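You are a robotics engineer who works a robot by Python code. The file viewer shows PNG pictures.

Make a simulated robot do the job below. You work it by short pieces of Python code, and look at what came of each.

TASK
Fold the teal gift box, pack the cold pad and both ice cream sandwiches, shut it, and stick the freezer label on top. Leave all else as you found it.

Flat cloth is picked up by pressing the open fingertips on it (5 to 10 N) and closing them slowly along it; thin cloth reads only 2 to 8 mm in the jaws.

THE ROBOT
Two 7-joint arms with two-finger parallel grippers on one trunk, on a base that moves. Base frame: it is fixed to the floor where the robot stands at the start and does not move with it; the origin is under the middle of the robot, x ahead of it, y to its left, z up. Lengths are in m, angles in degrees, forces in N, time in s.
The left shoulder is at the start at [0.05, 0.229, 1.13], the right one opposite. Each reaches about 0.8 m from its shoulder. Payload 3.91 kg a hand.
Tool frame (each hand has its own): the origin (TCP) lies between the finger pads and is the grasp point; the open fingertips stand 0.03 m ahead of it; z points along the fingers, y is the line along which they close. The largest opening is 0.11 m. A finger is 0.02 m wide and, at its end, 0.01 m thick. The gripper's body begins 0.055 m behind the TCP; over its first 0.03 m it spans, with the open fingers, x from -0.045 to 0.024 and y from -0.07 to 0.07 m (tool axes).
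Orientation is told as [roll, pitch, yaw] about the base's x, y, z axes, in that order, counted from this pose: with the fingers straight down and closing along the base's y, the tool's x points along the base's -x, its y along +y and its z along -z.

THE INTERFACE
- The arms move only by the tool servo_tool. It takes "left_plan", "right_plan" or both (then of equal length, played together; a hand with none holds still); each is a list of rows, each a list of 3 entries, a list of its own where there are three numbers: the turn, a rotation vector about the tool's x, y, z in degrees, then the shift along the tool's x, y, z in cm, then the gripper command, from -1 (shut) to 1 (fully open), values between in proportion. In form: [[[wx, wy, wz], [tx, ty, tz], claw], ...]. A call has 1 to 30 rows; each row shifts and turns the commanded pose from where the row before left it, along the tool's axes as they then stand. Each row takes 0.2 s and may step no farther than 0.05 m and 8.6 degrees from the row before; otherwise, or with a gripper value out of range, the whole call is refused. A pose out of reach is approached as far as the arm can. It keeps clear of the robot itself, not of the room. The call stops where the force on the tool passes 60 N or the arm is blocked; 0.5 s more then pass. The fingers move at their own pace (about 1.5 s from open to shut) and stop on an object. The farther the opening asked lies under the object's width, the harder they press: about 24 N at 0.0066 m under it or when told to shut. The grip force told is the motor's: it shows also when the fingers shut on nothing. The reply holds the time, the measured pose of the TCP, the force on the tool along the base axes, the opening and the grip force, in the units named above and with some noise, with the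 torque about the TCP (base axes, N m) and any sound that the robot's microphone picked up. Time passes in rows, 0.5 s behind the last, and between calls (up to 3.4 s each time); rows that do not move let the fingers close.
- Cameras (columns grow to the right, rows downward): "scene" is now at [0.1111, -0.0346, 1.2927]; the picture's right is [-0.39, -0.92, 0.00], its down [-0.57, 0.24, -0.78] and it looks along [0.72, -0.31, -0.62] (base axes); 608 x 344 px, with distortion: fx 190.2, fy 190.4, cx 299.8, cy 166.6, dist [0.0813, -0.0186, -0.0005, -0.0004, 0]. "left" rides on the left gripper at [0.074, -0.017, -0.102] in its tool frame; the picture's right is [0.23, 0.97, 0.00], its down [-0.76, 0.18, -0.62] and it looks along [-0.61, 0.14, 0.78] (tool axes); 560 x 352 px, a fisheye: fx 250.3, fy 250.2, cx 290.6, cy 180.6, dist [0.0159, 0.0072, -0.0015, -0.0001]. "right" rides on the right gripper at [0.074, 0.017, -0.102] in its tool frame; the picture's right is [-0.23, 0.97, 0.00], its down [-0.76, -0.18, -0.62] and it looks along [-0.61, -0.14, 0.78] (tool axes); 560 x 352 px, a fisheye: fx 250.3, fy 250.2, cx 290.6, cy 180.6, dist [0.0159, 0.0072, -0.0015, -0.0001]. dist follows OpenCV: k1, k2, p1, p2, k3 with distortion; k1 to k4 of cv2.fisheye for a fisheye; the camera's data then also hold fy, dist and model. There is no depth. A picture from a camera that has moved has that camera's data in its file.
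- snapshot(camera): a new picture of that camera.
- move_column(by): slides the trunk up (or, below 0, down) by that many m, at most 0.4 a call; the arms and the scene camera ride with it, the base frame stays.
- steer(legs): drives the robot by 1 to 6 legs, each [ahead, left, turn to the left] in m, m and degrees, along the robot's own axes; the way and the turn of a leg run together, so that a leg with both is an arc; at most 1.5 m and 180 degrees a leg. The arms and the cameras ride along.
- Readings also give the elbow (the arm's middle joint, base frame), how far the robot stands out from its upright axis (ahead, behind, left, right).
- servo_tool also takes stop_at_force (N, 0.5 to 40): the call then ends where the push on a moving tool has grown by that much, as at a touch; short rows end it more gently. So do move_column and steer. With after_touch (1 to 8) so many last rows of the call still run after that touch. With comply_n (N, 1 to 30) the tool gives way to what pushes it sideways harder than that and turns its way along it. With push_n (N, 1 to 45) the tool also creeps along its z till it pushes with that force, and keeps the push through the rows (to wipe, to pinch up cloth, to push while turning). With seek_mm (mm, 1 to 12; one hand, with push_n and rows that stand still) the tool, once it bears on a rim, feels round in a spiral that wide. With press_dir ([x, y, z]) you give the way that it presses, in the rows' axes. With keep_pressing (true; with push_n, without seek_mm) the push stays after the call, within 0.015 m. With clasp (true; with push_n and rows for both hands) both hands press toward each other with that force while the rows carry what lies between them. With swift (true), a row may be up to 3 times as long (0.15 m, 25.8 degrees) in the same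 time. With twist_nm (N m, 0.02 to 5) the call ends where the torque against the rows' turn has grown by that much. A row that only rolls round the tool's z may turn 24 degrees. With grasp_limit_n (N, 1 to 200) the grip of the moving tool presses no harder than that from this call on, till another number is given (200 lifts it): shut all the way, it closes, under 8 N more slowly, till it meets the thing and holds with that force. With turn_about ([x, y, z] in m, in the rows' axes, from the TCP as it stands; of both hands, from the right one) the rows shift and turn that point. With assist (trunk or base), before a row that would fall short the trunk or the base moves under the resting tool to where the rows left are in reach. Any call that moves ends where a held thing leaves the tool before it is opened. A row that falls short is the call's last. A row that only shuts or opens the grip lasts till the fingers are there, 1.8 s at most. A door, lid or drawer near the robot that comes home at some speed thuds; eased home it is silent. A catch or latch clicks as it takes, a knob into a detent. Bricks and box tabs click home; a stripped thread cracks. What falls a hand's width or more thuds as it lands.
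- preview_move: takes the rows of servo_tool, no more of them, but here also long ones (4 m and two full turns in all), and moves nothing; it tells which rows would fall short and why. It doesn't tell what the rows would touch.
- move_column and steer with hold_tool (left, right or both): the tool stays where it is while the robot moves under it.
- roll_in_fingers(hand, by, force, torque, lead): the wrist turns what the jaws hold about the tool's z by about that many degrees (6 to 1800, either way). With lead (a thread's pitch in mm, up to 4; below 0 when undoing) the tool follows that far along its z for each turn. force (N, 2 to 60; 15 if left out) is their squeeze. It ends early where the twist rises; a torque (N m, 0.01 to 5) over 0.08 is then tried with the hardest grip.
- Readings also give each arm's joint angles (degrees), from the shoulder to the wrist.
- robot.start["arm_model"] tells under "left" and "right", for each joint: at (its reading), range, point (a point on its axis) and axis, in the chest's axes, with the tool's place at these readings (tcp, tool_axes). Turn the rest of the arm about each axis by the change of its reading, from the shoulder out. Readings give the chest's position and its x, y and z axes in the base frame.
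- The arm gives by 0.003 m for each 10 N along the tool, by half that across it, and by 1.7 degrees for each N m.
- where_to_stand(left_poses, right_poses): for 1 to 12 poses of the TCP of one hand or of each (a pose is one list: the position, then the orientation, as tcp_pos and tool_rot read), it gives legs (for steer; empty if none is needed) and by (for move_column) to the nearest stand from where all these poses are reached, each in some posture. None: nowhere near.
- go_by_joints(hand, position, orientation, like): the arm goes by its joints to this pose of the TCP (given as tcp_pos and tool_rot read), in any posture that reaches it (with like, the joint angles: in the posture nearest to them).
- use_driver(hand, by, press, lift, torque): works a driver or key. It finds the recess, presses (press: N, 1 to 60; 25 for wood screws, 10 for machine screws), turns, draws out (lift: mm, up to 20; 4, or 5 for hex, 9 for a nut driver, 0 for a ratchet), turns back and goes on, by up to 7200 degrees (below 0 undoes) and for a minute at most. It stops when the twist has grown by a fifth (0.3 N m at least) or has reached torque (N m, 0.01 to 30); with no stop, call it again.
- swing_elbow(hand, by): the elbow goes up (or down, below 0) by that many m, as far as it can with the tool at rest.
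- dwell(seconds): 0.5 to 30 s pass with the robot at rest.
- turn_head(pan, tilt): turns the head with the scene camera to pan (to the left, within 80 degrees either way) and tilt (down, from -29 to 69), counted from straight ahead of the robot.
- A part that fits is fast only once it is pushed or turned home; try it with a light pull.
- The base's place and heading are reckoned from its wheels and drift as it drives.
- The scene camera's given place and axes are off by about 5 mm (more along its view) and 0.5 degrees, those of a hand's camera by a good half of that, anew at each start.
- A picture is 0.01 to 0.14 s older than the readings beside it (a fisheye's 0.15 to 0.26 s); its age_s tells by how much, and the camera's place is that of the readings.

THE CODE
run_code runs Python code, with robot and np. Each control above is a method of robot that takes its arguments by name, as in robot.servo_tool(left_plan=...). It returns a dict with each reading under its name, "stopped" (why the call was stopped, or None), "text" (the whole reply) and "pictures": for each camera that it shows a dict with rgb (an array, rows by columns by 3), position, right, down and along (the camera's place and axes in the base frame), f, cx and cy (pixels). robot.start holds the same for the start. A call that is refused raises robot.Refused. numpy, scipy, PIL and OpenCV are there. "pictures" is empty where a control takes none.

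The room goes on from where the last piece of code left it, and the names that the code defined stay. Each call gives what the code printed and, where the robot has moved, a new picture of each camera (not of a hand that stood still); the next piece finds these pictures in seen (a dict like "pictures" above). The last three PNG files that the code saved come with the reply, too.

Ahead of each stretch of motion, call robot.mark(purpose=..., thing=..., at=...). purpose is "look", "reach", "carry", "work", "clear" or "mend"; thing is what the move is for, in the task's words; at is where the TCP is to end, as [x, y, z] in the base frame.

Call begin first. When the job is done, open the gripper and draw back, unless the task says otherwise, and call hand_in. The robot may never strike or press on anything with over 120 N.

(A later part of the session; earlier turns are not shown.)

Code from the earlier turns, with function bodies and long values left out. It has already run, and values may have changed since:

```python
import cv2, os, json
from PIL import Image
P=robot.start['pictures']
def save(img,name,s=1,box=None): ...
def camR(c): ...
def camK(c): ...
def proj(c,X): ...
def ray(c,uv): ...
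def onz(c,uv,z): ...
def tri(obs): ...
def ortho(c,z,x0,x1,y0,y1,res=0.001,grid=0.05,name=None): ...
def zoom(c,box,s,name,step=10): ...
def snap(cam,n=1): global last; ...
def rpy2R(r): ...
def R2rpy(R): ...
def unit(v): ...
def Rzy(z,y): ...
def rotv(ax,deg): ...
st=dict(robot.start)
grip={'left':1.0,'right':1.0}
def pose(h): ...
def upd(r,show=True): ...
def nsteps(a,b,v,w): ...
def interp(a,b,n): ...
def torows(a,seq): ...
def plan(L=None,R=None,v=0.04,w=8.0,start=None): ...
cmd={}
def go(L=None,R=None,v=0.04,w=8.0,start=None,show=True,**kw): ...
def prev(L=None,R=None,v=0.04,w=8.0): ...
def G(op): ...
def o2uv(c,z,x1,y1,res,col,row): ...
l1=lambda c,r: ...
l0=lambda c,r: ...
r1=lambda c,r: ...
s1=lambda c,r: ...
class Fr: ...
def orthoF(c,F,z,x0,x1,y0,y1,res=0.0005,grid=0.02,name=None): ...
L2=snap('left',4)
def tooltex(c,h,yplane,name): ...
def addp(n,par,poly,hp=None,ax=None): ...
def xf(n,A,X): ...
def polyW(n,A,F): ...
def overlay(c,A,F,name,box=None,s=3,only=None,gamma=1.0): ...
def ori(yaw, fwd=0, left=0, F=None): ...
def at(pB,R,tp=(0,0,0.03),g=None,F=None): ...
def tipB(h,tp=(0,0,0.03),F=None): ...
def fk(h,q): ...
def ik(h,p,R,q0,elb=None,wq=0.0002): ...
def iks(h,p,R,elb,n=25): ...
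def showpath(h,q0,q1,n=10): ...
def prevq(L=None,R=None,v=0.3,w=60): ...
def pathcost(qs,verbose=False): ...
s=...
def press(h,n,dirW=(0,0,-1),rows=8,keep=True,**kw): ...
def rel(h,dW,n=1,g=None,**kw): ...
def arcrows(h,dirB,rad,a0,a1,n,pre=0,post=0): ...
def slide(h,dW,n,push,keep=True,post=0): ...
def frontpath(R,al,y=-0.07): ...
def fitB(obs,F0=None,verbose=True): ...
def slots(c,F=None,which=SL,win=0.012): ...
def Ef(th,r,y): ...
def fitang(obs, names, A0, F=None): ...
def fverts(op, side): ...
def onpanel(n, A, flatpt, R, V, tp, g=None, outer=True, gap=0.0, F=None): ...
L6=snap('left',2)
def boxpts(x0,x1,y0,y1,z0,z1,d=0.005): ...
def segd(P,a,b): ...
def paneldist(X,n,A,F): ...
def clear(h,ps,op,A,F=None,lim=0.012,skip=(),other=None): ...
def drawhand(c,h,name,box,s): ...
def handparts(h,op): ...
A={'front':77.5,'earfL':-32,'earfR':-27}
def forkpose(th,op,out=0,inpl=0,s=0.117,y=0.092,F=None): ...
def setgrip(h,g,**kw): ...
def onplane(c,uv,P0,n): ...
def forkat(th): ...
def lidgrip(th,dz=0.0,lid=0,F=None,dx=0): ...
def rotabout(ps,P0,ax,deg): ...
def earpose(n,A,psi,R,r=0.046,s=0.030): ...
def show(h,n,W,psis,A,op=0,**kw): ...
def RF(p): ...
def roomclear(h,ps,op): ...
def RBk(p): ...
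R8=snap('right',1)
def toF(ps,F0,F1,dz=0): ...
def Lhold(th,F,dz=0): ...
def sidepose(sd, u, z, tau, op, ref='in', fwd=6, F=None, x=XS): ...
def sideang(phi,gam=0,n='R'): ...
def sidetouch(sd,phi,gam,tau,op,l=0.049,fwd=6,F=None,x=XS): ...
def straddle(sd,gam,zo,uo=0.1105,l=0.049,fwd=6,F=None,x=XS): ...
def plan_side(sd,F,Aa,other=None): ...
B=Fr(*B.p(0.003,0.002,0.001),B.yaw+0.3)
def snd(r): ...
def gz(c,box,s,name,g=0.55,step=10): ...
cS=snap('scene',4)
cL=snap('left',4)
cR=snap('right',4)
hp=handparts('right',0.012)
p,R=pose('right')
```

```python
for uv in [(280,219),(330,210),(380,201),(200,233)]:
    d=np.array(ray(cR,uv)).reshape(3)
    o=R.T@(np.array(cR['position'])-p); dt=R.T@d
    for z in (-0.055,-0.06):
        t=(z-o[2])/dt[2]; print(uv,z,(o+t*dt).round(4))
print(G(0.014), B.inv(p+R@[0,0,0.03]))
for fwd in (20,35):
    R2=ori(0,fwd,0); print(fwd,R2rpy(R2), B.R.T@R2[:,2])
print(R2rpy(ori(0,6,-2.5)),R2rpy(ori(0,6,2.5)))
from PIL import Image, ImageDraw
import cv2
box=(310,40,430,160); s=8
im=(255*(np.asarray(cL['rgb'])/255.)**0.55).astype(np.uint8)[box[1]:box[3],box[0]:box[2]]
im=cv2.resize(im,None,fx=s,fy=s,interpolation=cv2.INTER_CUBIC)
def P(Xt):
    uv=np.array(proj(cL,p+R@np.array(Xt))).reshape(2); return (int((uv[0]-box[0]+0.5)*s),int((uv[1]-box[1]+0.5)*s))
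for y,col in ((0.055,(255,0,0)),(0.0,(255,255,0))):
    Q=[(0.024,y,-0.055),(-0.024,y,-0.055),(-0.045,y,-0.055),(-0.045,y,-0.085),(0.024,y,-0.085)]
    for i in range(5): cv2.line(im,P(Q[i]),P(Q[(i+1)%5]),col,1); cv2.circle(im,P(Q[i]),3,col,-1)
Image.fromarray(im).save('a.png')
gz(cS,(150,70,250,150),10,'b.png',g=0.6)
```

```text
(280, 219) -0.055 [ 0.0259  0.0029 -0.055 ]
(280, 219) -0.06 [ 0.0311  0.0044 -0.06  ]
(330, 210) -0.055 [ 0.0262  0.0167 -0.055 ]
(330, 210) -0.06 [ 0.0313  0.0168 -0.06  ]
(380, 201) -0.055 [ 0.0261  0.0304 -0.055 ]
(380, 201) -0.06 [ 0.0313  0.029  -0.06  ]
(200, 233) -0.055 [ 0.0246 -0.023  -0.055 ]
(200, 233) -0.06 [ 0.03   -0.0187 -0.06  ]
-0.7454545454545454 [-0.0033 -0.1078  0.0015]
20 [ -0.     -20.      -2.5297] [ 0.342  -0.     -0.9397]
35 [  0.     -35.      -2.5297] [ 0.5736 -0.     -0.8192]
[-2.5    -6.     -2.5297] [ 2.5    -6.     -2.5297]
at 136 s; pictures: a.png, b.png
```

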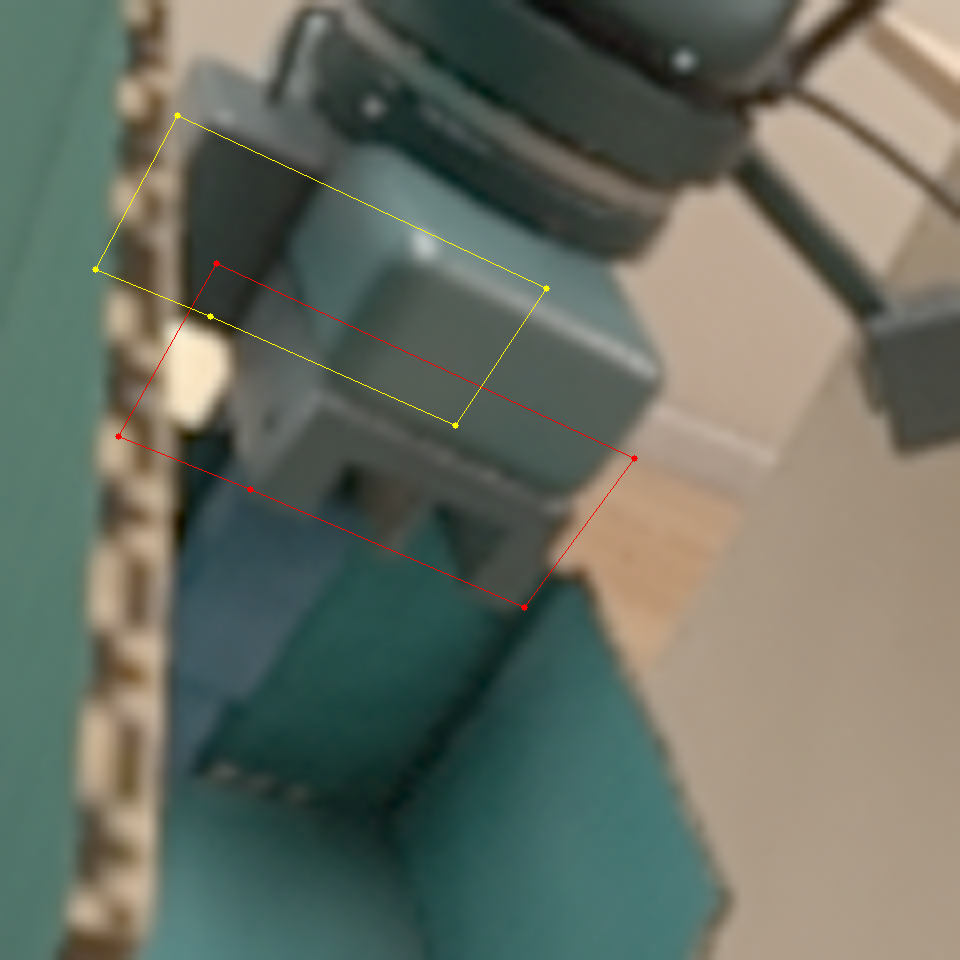

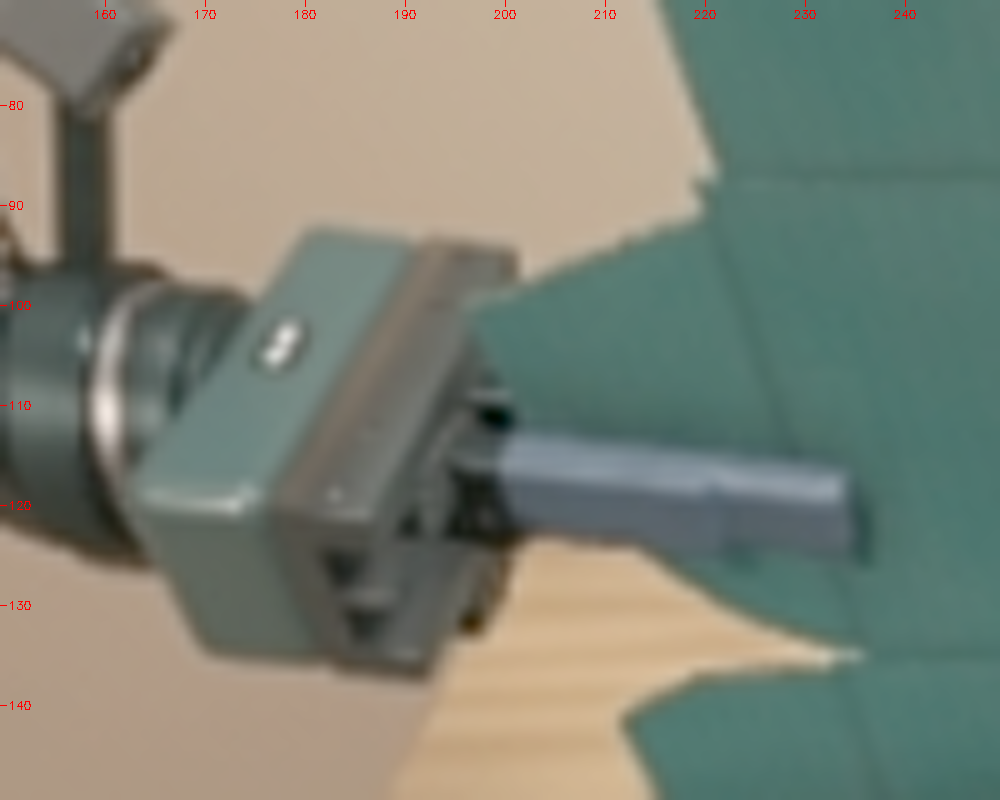

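```python
wp=[at((0.006,-0.1078,0.012),ori(0.3,16,-1.5),g=G(0.0142)),at((0.018,-0.1078,0.019),ori(0.3,26,-1.5),g=G(0.0142)),at((0.028,-0.1078,0.021),ori(0.3,35,-1.5),g=G(0.0142)),at((0.028,-0.1078,0.011),ori(0.3,35,-1.5),g=G(0.0142))]
prevq(R=wp)
Aa=dict(A); Aa.update(front=83,outR=90,rimR=90,inR=90)
for w in wp:
    print(clear('right',w,0.0142,Aa,lim=0.02,skip=('outR','rimR','inR','earfR','earbR')), B.inv(w[0]+w[1]@[0.024,0,-0.055]))
    print(np.round(ik('right',w[0],w[1],st['right_joint angles'])[0],1) if False else '')
```

```text
['f-/base 12', 'f-/desk 13', 'f+/base 9', 'f+/desk 13'] [-0.0405 -0.1057  0.0871]

['f-/base 16', 'f-/desk 19', 'f+/base 14', 'f+/desk 18'] [-0.0408 -0.1057  0.0849]

['f-/base 17', 'f-/desk 19', 'f+/base 15', 'f+/desk 19'] [-0.0404 -0.1057  0.0768]

['f-/base 9', 'f-/desk 9', 'f+/base 5', 'f+/desk 9'] [-0.0404 -0.1057  0.0668]
at 136 s; pictures: scene
```

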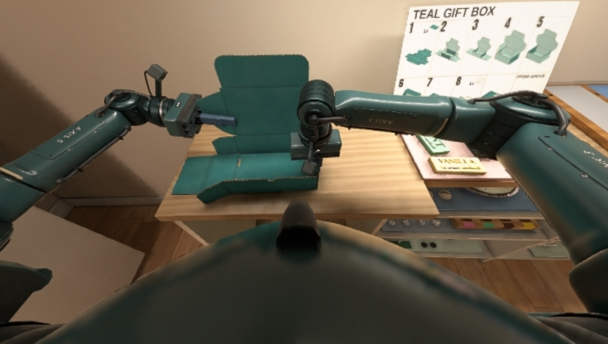

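```python
t=prevq(R=wp); print(t)
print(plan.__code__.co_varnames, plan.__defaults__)
import dis; dis.dis(go)
```

```text
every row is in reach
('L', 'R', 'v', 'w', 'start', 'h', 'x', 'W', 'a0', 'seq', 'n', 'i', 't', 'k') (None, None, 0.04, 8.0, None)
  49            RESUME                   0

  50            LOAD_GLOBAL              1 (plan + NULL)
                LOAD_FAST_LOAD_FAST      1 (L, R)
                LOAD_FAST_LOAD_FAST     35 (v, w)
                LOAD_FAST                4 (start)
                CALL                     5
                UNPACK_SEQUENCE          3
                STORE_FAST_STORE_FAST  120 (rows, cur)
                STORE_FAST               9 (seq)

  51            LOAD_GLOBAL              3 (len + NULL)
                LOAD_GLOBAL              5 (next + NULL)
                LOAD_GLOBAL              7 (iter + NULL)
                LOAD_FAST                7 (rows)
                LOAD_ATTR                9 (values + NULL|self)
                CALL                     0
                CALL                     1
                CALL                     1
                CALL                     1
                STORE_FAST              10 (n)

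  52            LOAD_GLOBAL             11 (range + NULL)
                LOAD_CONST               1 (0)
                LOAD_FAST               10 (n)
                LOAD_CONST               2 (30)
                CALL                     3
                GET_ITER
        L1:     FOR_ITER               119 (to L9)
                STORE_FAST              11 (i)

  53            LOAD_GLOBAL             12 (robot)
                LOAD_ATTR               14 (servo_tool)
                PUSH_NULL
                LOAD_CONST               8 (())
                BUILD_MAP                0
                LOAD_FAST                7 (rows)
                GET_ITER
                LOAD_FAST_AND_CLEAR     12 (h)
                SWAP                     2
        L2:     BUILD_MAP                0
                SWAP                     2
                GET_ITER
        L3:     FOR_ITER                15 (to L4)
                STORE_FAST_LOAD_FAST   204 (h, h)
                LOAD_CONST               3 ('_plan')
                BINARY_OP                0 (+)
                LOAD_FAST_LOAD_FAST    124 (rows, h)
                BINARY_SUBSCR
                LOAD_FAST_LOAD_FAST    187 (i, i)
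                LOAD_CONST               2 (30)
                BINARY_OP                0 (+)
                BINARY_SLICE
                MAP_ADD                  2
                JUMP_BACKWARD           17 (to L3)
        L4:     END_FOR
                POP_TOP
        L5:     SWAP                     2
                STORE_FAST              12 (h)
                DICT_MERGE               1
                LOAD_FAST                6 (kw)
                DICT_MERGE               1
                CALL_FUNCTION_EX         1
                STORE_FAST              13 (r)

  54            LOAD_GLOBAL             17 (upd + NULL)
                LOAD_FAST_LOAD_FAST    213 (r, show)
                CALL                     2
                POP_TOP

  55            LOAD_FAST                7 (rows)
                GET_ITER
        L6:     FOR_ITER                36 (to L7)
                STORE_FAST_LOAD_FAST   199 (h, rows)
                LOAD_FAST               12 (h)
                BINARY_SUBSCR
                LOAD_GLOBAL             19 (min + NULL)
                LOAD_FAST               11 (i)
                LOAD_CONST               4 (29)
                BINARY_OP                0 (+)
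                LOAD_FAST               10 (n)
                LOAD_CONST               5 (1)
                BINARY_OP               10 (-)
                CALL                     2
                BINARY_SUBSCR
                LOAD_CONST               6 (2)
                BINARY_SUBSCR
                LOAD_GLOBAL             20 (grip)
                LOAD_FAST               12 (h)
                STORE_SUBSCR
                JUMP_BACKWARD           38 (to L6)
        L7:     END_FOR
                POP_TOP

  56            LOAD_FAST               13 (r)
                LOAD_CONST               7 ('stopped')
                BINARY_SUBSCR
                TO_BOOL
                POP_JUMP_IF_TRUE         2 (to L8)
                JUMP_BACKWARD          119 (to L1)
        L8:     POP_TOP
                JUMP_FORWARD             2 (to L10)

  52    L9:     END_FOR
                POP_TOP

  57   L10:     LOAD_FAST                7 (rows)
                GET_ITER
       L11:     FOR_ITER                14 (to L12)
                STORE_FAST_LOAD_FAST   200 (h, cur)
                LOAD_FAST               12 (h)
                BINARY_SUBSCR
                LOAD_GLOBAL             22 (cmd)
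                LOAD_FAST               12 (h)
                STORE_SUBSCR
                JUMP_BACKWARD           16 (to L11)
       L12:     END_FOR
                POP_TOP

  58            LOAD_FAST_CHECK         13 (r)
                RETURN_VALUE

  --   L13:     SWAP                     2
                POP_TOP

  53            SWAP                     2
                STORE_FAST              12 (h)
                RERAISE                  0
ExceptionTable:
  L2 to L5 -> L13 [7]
at 136 s; pictures: scene
```

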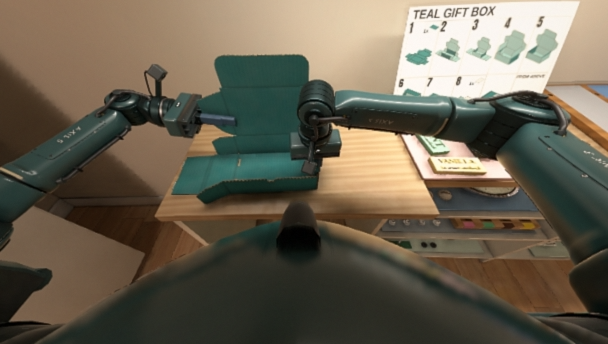

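```python
robot.mark(purpose="work",thing="teal gift box: right inner wall",at=[round(float(x),3) for x in wp[-1][0]])
r=robot.servo_tool(right_plan=[[[-1.1,0,0],[0,0,-0.65],-1],[[-1.1,0,0],[0,0,-0.55],-1],[[0,0,0],[0,0,0],G(0.0142)]])
upd(r); grip['right']=G(0.0142)
print(tipB('right'))
c=snap('right',3); gz(c,(200,40,340,200),6,'a.png',g=0.5)
```

```text
t 137.0 stopped: None
  left [0.66, 0.1542, 0.9831] [13.8, 80.5, 100.7] F [1.5, 0.5, 7.7] T [-0.25, 0.04, 0.04] op 0.0025 24.1
  right [0.5699, -0.0638, 0.894] [-1.9, -6.2, -2.3] F [2.8, -2.9, 6.3] T [-0.02, -0.05, -0.01] op 0.0135 0.0
   {"right joints allow a turn about the tool's z of": [280.0, -70.0]}
[-0.0037 -0.1077  0.0012]
at 137 s; pictures: scene, a.png
```

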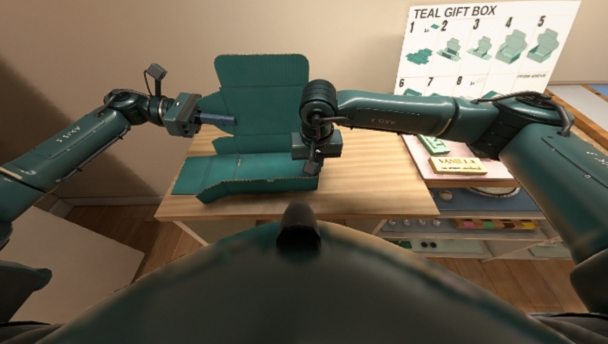

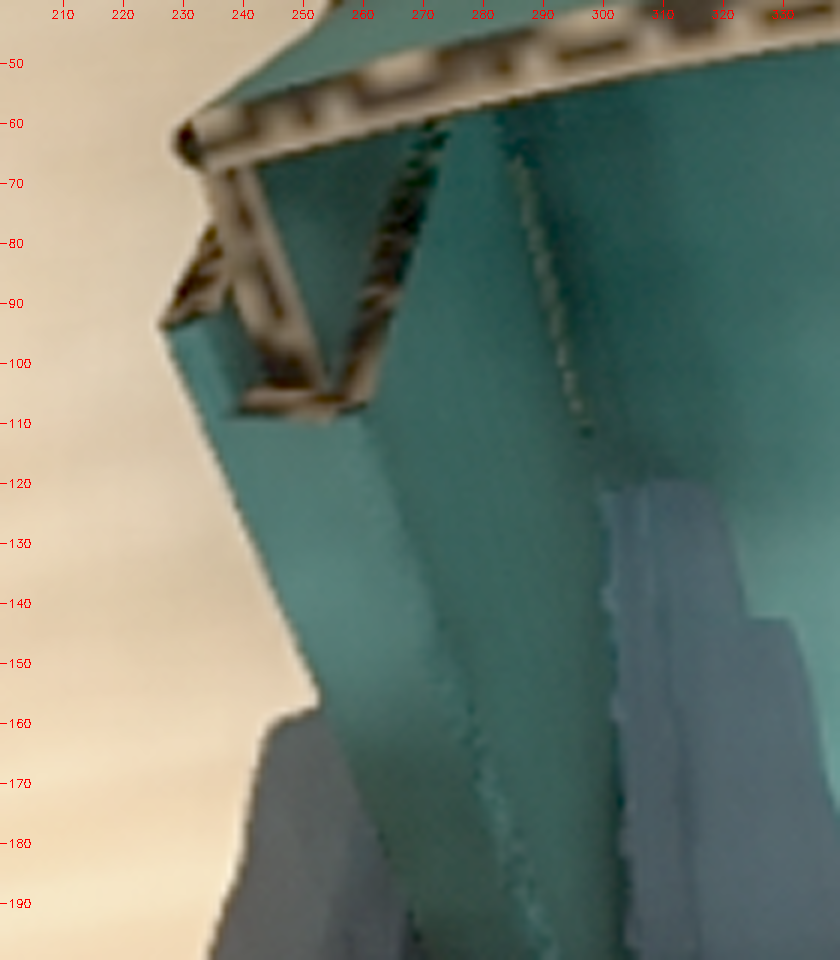

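```python
w2=[(q[0]+np.array([0,0,0.003]),q[1],q[2]) for q in wp[:3]]
r=go(R=w2,v=0.015,w=6)
print(tipB('right'))
c=snap('right',3); gz(c,(180,100,400,352),4,'a.png',g=0.5)
c2=snap('left',3); gz(c2,(310,60,450,200),7,'b.png',g=0.5)
```

```text
t 138.5 stopped: None
  left [0.6603, 0.1543, 0.983] [13.6, 80.6, 100.8] F [1.2, 1.1, 8.0] T [-0.28, -0.01, 0.16] op 0.0025 23.6
  right [0.5862, -0.0635, 0.9113] [-1.9, -34.5, -1.7] F [-1.6, -1.1, 2.0] T [0.08, 0.04, 0.04] op 0.0149 1.7
   {"right joints allow a turn about the tool's z of": [290.0, -130.0]}
[ 0.0263 -0.1065  0.0236]
at 139 s; pictures: scene, right, a.png, b.png
```

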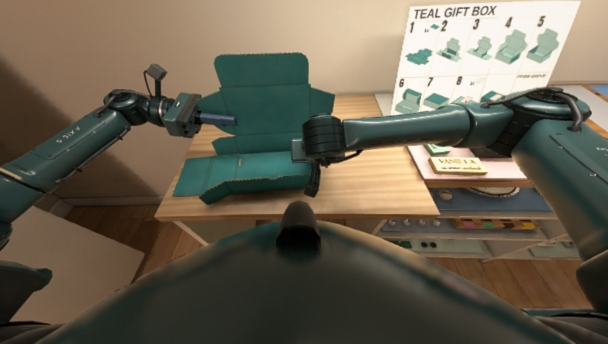

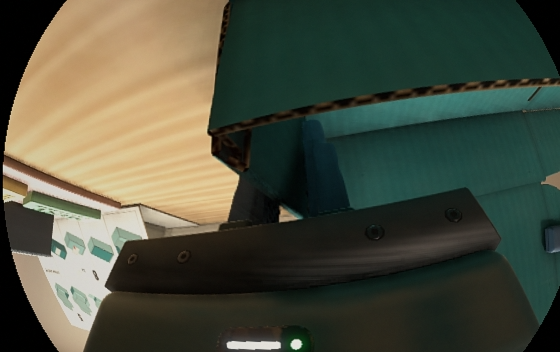

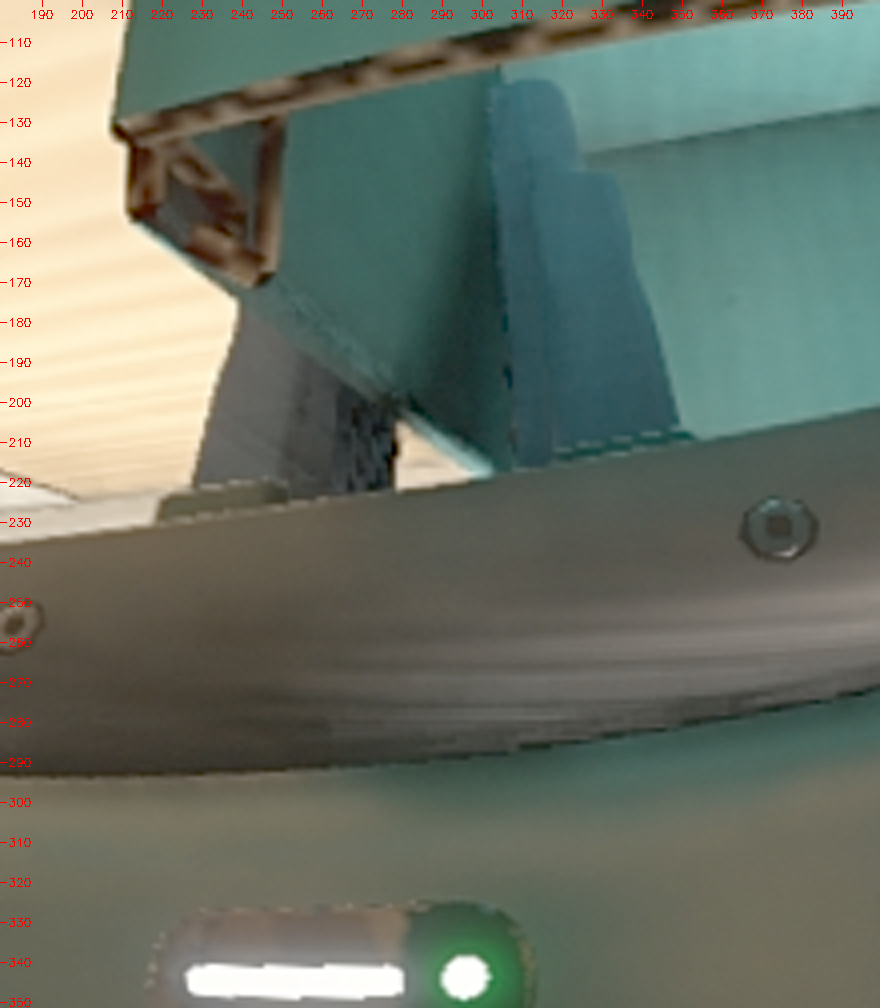

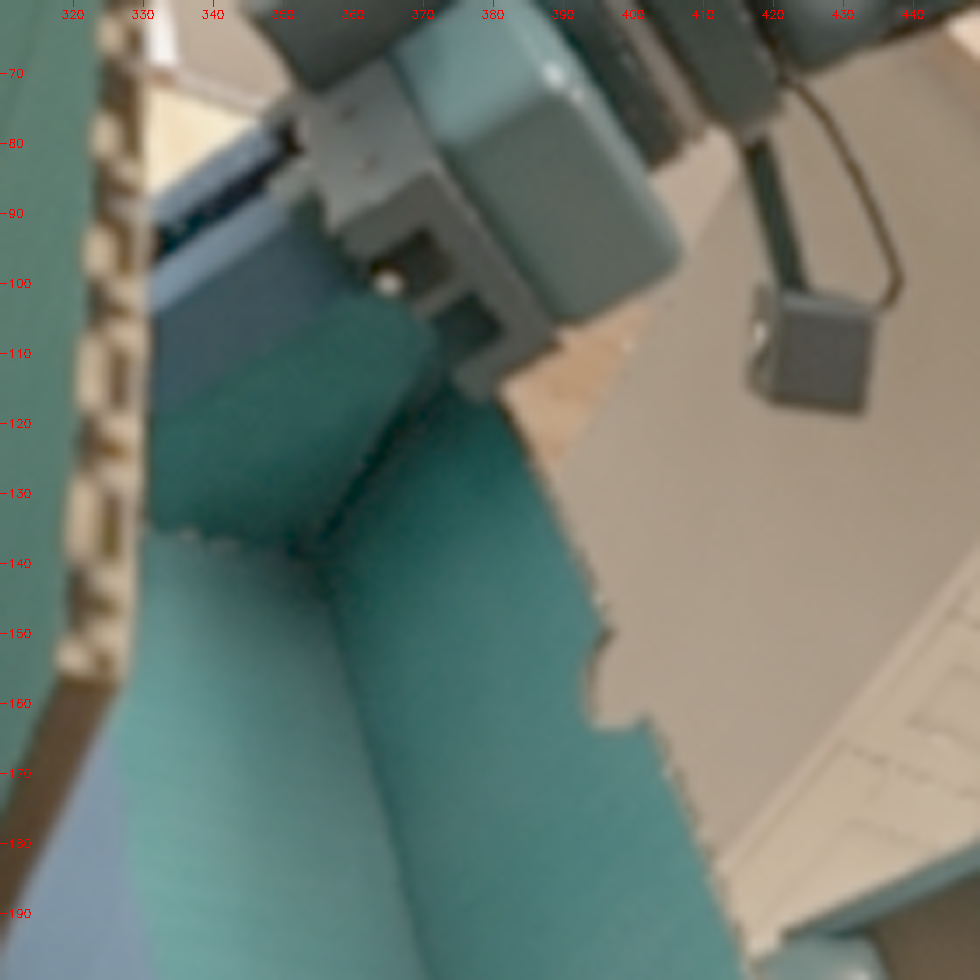

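```python
r=press('right',28,rows=8,keep=True)
print(r['text'][:1500])
print(tipB('right'))
c=snap('right',3); gz(c,(180,100,400,300),4,'a.png',g=0.5)
c2=snap('left',3); gz(c2,(310,60,450,200),7,'b.png',g=0.5)
```

```text
t 140.3 stopped: None
  left [0.6597, 0.1543, 0.9831] [12.5, 80.6, 99.7] F [1.4, 0.0, 6.9] T [-0.23, -0.04, 0.18] op 0.0025 23.6
  right [0.5846, -0.064, 0.8981] [-1.7, -33.5, -1.7] F [-0.1, -5.6, 26.9] T [0.17, 1.17, 0.11] op 0.0156 4.4
   {"right joints allow a turn about the tool's z of": [280.0, -130.0]}
clock: 140.3
left_tcp_pos: [0.6597, 0.1543, 0.9831]
left_tool_rot: [12.5, 80.6, 99.7]
left_contact_force: [1.4, 0.0, 6.9]
left_mean force: [1.67, 0.37, 7.37]
left_still pressing with: 8
left_torque: [-0.23, -0.04, 0.18]
left_opening: 0.0025
left_gripper_force: 23.6
left_joint angles: [44.9, 53.2, -45.4, 86.3, -37.0, 67.3, -80.0]
left_elbow: [0.3962, 0.4587, 1.0009]
right_tcp_pos: [0.5846, -0.064, 0.8981]
right_tool_rot: [-1.7, -33.5, -1.7]
right_contact_force: [-0.1, -5.6, 26.9]
right_mean force: [-0.37, -3.27, 17.74]
right_still pressing with: 28
right_torque: [0.17, 1.17, 0.11]
right_opening: 0.0156
right_gripper_force: 4.4
right_joint angles: [77.7, 24.2, -93.1, 118.5, -137.0, 91.3, -87.4]
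right_elbow: [0.4648, -0.3574, 1.0684]
right joints allow a turn about the tool's z of: [280.0, -130.0]
trunk travel left (down, up): [-0.352, 0.151]
robot x, y, heading: [0.1606, 0.0079, -4.7]
stands out: [0.543, 0.295, 0.539, 0.393]
chest position: [0.1568, 0.0078, 1.132]
chest axes: [[0.9968, -0.0795, 0.0021], [0.0795, 0.9968, 0.0004], [-0.0022, -0.0003, 1.0]]
head pan, tilt: [-0.1, 52.1]
[ 0.0243 -0.107   0.0101]
at 141 s; pictures: scene, right, a.png, b.png
```

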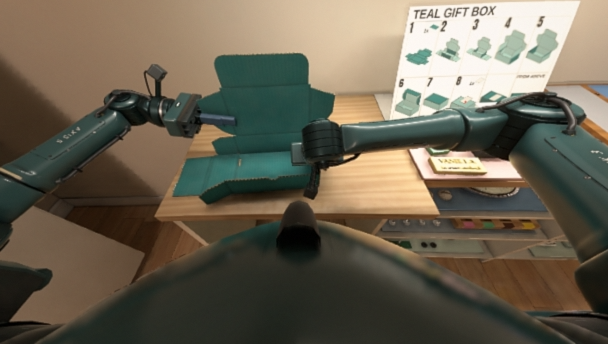

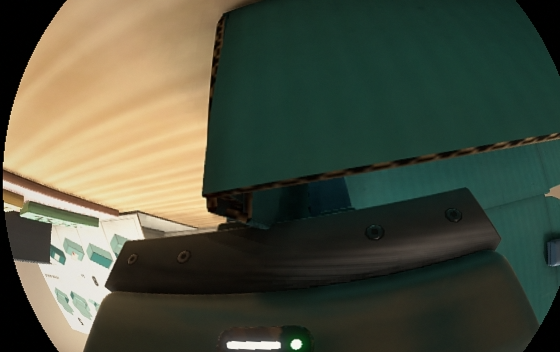

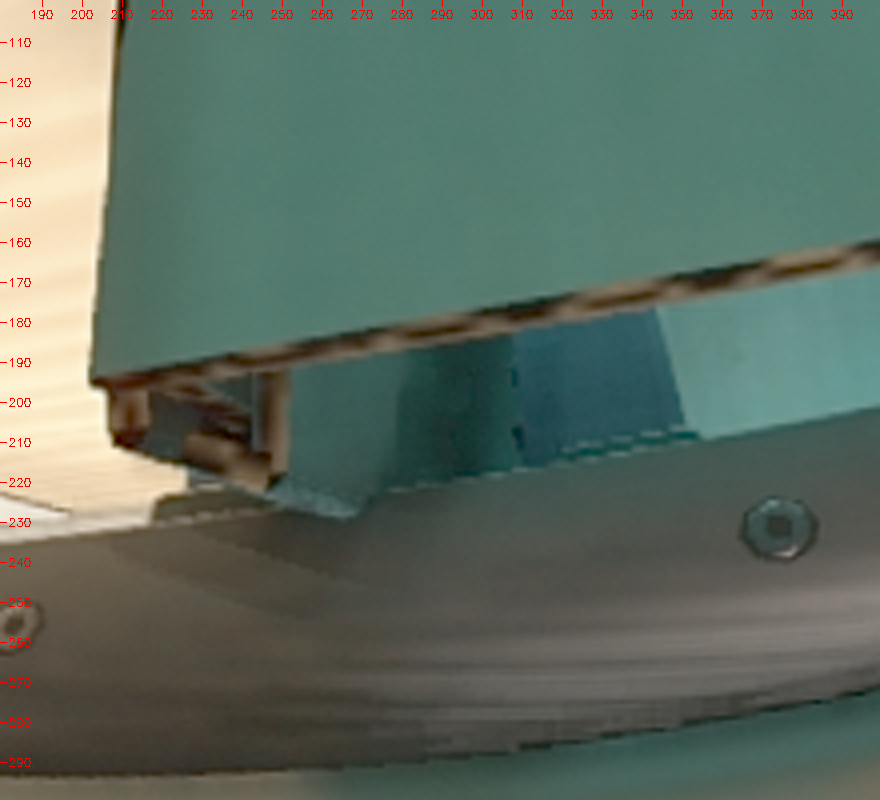

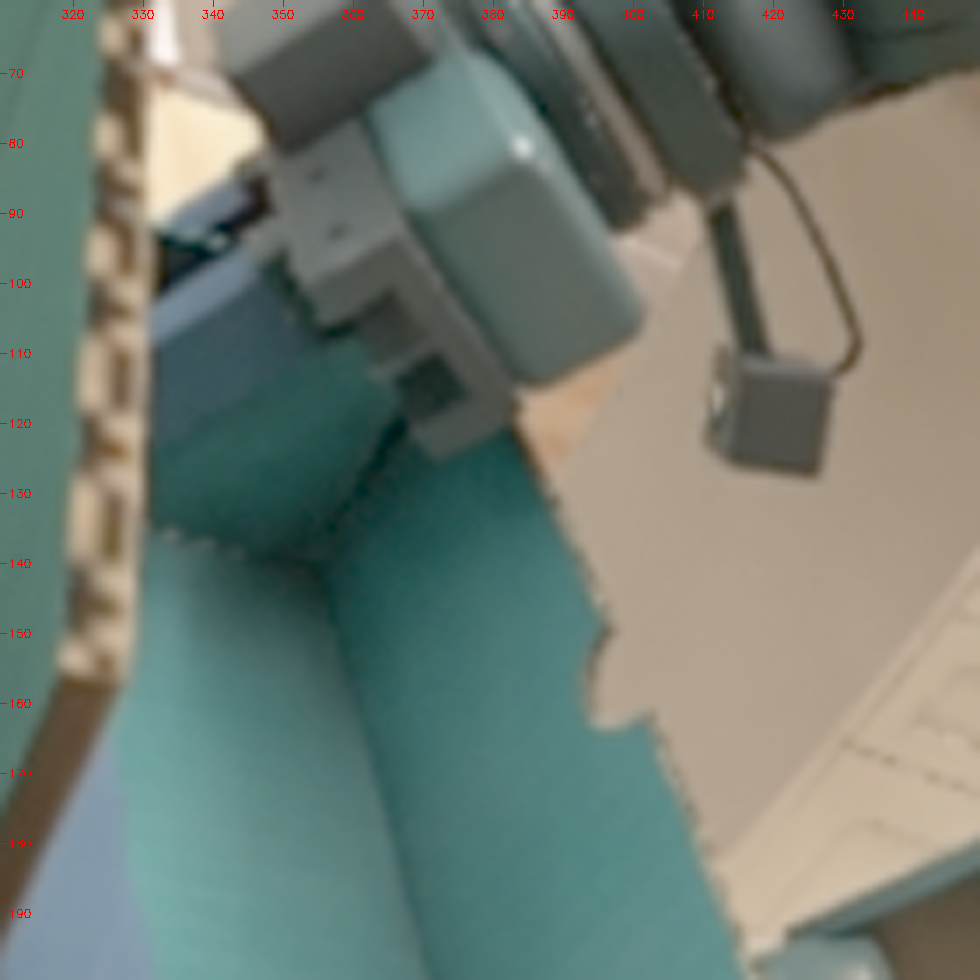

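```python
names=[n for n in globals() if isinstance(globals()[n],dict) and 'rgb' in globals()[n]]
print(names)
for n in names:
    cc=globals()[n]; print(n, np.round(cc['position'],3), np.round(cc['along'],2))
ims=[]
for n in ['L0','L1','L2','L3','L4','L5','L6','L7','R0','R1','R2','R3','R4','R5','R6','R7','R8']:
    if n in globals():
        im=cv2.resize(np.asarray(globals()[n]['rgb']).astype(np.uint8),(420,264)); cv2.putText(im,n,(5,25),0,0.9,(255,255,0),2); ims.append(im)
while len(ims)%3: ims.append(np.zeros_like(ims[0]))
M=np.vstack([np.hstack(ims[i:i+3]) for i in range(0,len(ims),3)])
Image.fromarray(M).save('a.png')
```

```text
['c', 'S0', 'L0', 'R0', 'S1', 'L1', 'R1', 'S2', 'L2', 'R3', 'S3', 'R4', 'L4', 'R5', 'S5', 'L5', 'R6', 'L6', 'S6', 'R7', 'L7', 'S7', 'S8', 'R8', 'cS', 'cL', 'cR', 'c2']
c [ 0.468 -0.04   0.942] [ 0.93 -0.19 -0.31]
S0 [ 0.111 -0.035  1.293] [ 0.72 -0.31 -0.62]
L0 [ 0.279 -0.036  1.193] [ 0.61  0.14 -0.78]
R0 [ 0.06  -0.463  1.192] [ 0.61 -0.14 -0.78]
S1 [ 0.111 -0.035  1.293] [ 0.72 -0.31 -0.62]
L1 [0.333 0.291 1.12 ] [ 0.7 -0.4 -0.6]
R1 [ 0.407 -0.493  1.145] [ 0.97 -0.05 -0.24]
S2 [ 0.265 -0.     1.273] [ 0.61 -0.05 -0.79]
L2 [0.513 0.271 1.119] [ 0.66 -0.45 -0.6 ]
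R3 [ 0.528 -0.144  1.103] [-0.59  0.19 -0.78]
S3 [ 0.265 -0.     1.27 ] [ 0.61 -0.05 -0.79]
R4 [ 0.521 -0.115  0.992] [-0.6   0.19 -0.78]
L4 [0.535 0.07  0.995] [ 0.6  -0.12 -0.79]
R5 [ 0.482 -0.064  1.074] [ 0.22 -0.27 -0.94]
S5 [ 0.265 -0.     1.276] [ 0.61 -0.05 -0.79]
L5 [0.509 0.05  0.997] [ 0.6  -0.08 -0.79]
R6 [ 0.492 -0.071  1.078] [ 0.22 -0.28 -0.94]
L6 [0.534 0.046 0.996] [ 0.61 -0.06 -0.79]
S6 [ 0.263 -0.     1.276] [ 0.61 -0.05 -0.79]
R7 [ 0.486 -0.039  0.986] [ 0.68 -0.2  -0.7 ]
L7 [0.685 0.242 1.072] [-0.2  -0.67 -0.72]
S7 [ 0.263 -0.     1.275] [ 0.61 -0.05 -0.79]
S8 [ 0.265 -0.     1.277] [ 0.61 -0.05 -0.79]
R8 [ 0.532 -0.097  1.019] [ 0.71 -0.05 -0.7 ]
cS [ 0.262 -0.     1.275] [ 0.62 -0.05 -0.79]
cL [0.685 0.242 1.072] [-0.2  -0.67 -0.72]
cR [ 0.486 -0.039  0.986] [ 0.68 -0.2  -0.7 ]
c2 [0.685 0.241 1.072] [-0.2  -0.67 -0.72]
Traceback (most recent call last):
  File "code84", line 8, in <module>
    im=cv2.resize(np.asarray(globals()[n]['rgb']).astype(np.uint8),(420,264)); cv2.putText(im,n,(5,25),0,0.9,(255,255,0),2); ims.append(im)
                             ~~~~~~~~~~~~^^^^^^^
IndexError: only integers, slices (`:`), ellipsis (`...`), numpy.newaxis (`None`) and integer or boolean arrays are valid indices
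at 141 s; pictures: none, as the robot has not moved
```

```python
ims=[]
for n in ['L1','L2','L4','L5','L6','L7','R3','R4','R5','R6','R7','R8']:
    im=cv2.resize(np.asarray(globals()[n]['rgb']).astype(np.uint8),(560,352)); cv2.putText(im,n,(5,25),0,0.9,(255,255,0),2); ims.append(im)
Image.fromarray(np.vstack([np.hstack(ims[i:i+2]) for i in range(0,6,2)])).save('a.png')
Image.fromarray(np.vstack([np.hstack(ims[i:i+2]) for i in range(6,12,2)])).save('b.png')
```

```text
at 141 s; pictures: a.png, b.png
```

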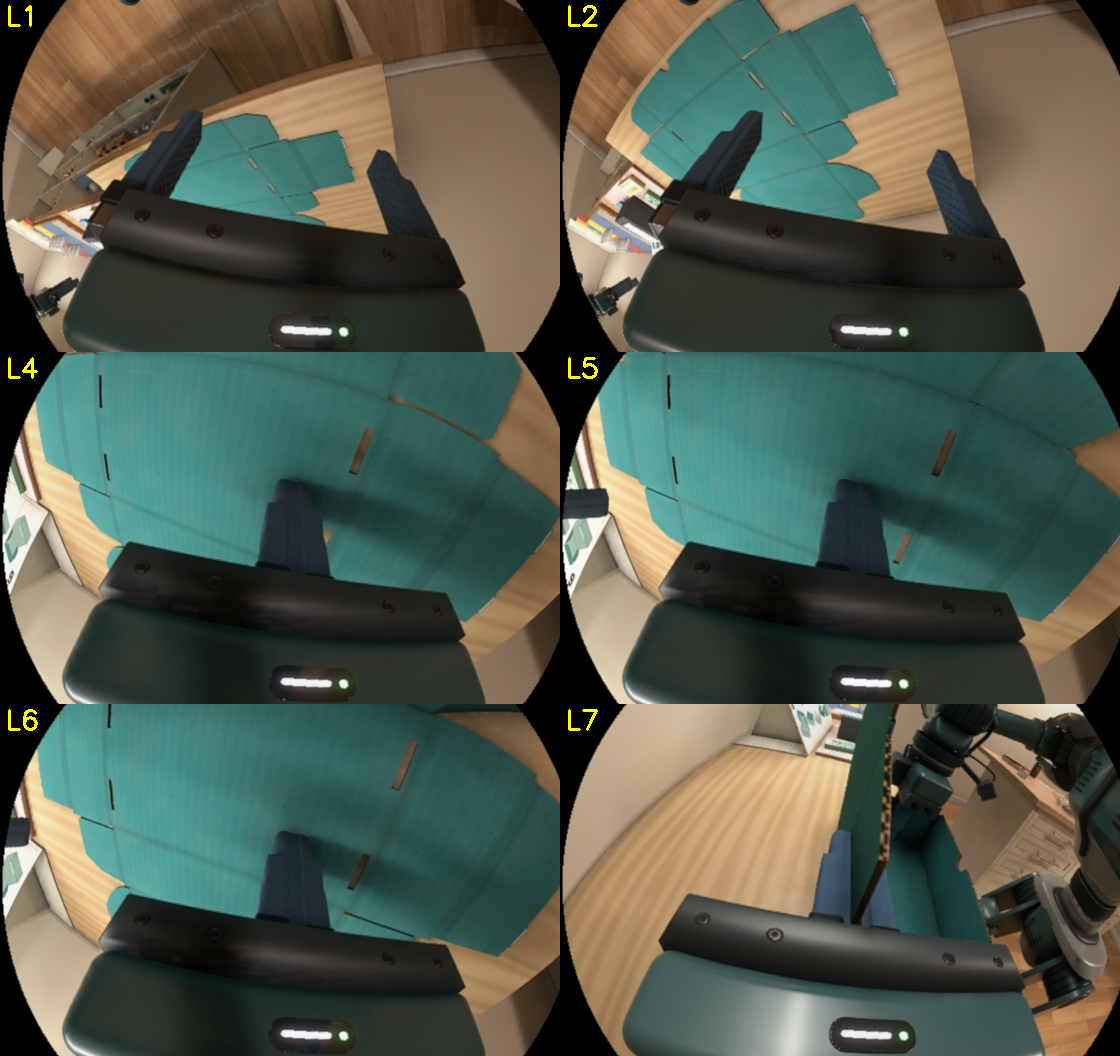

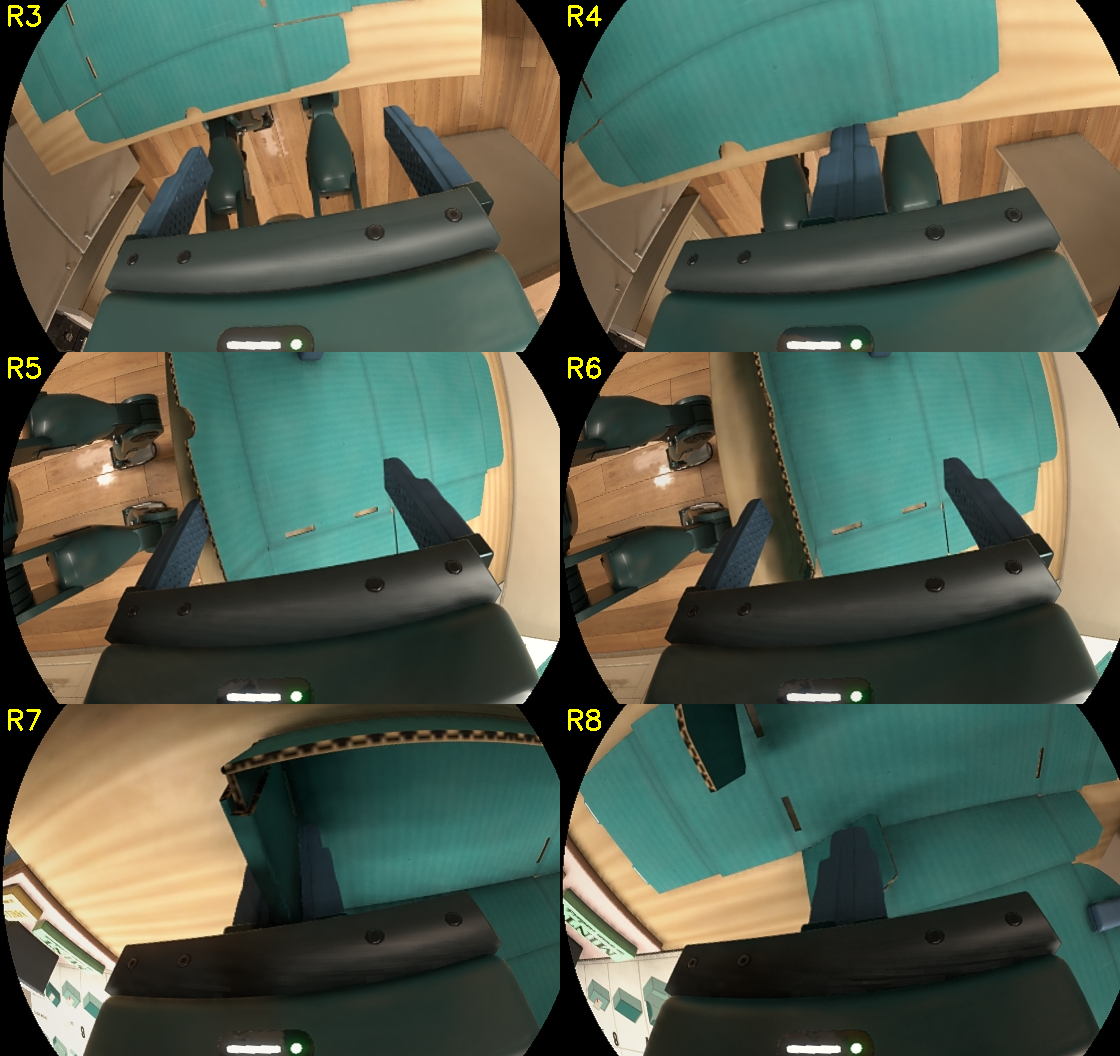

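```python
gz(L6,(370,20,450,100),12,'a.png',g=0.8)
gz(L2,(270,0,350,110),10,'b.png',g=0.8)
gz(R8,(0,80,120,200),8,'c.png',g=0.8)
for uv in [(408,37),(417,39),(391,83),(400,86),(428,42),(412,90)]:
    print(uv, np.round(onz(L6,uv,0.862),4))
```

```text
(408, 37) [[0.5284 0.0718 0.862 ]]
(417, 39) [[0.5275 0.0764 0.862 ]]
(391, 83) [[0.5545 0.0722 0.862 ]]
(400, 86) [[0.5541 0.0773 0.862 ]]
(428, 42) [[0.5265 0.0823 0.862 ]]
(412, 90) [[0.5536 0.0842 0.862 ]]
at 141 s; pictures: a.png, b.png, c.png
```

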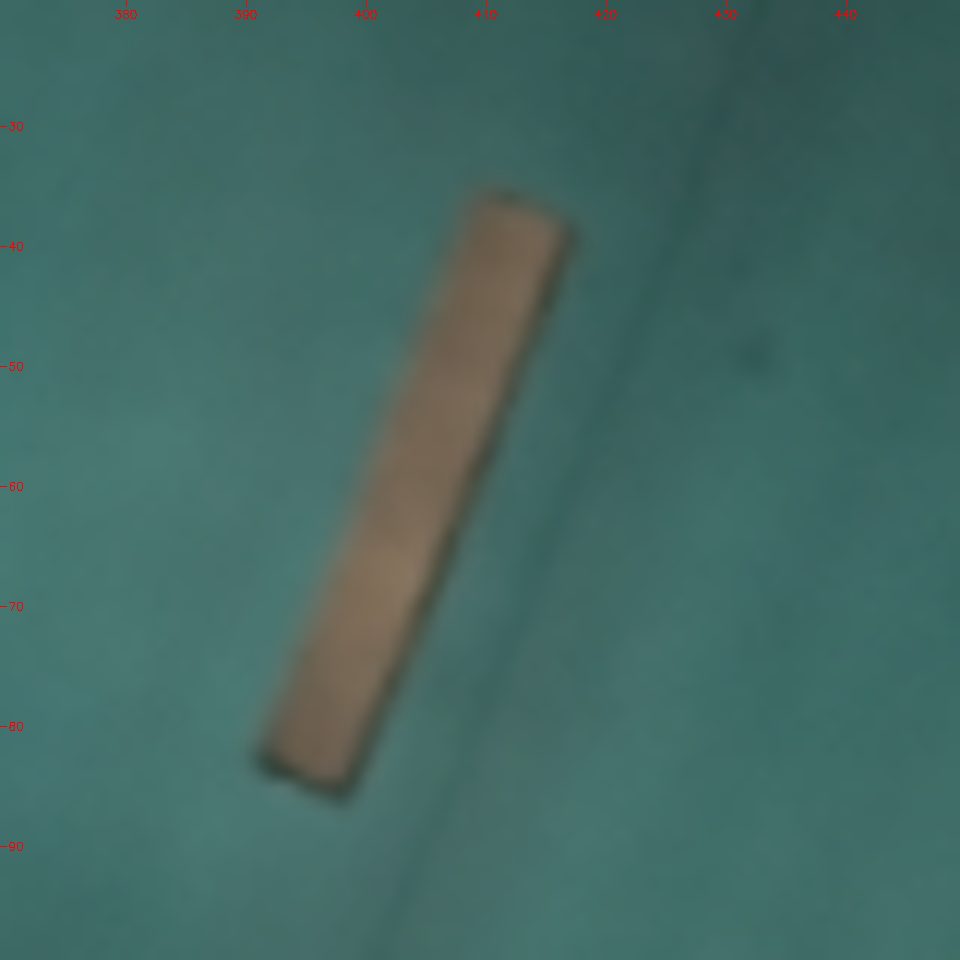

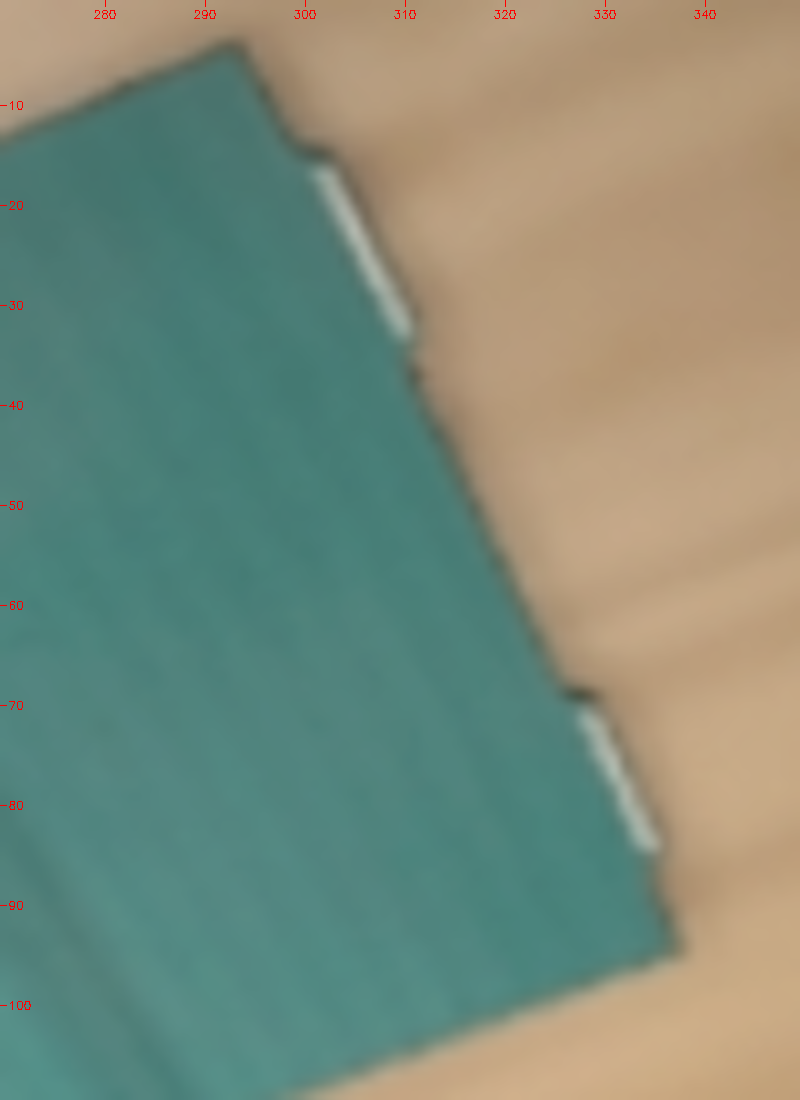

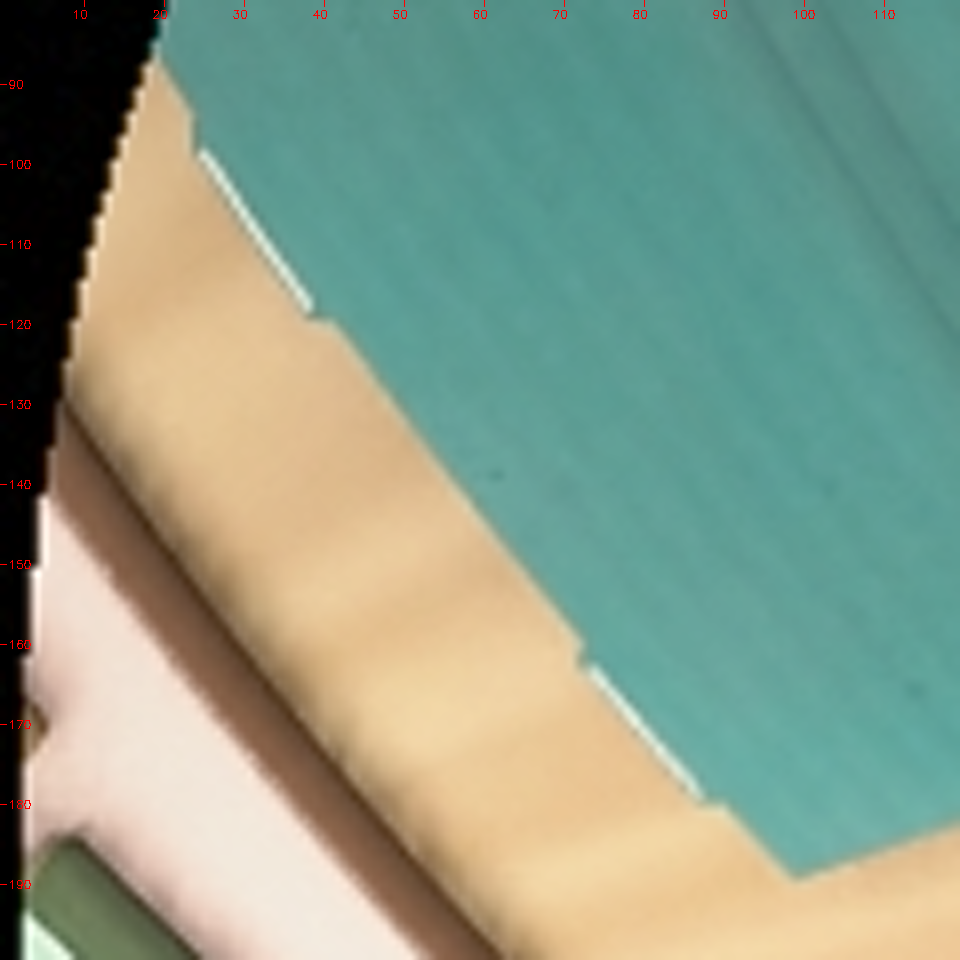

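```python
def enh(c,box,s,name,pw=0.5):
    im=np.asarray(c['rgb']).astype(float)[box[1]:box[3],box[0]:box[2]]
    lo=np.percentile(im,0.5); hi=np.percentile(im,99.5)
    a=np.clip((im-lo)/(hi-lo),0,1)**pw*255
    ratio=(im[...,0]+3)/(im[...,1]+3); ratio=np.clip((ratio-np.percentile(ratio,2))/(np.percentile(ratio,99.5)-np.percentile(ratio,2)),0,1)*255
    o=np.hstack([cv2.resize(a.astype(np.uint8),None,fx=s,fy=s,interpolation=cv2.INTER_CUBIC),cv2.resize(np.dstack([ratio]*3).astype(np.uint8),None,fx=s,fy=s,interpolation=cv2.INTER_CUBIC)])
    Image.fromarray(o).save(name)
enh(cR,(270,58,320,130),12,'a.png',0.8)
c2=snap('left',12)
enh(c2,(328,125,368,150),16,'b.png',0.8)
enh(cL,(328,125,368,150),16,'c.png',0.8)
c=snap('right',4)
P0=np.array(c['position'])
for x0 in (-0.057,-0.06):
    X0=B.p([x0,0,0]); 
    print(x0,[np.round(B.inv(np.array(onplane(c,uv,X0,B.R[:,0])).reshape(3)),4)[1:].tolist() for uv in [(207,200),(216.5,200),(209,211),(244,200),(251.5,200),(251,219),(226,209),(228,214),(246,222)]])
```

```text
-0.057 [[-0.1179, 0.0629], [-0.1153, 0.0633], [-0.1174, 0.0658], [-0.1081, 0.0643], [-0.1062, 0.0645], [-0.1066, 0.0689], [-0.1128, 0.0658], [-0.1123, 0.0671], [-0.1079, 0.0695]]
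-0.06 [[-0.1163, 0.0638], [-0.1137, 0.0642], [-0.1158, 0.0665], [-0.1069, 0.0651], [-0.1052, 0.0654], [-0.1056, 0.0695], [-0.1114, 0.0666], [-0.1109, 0.0678], [-0.1068, 0.07]]
at 141 s; pictures: a.png, b.png, c.png
```

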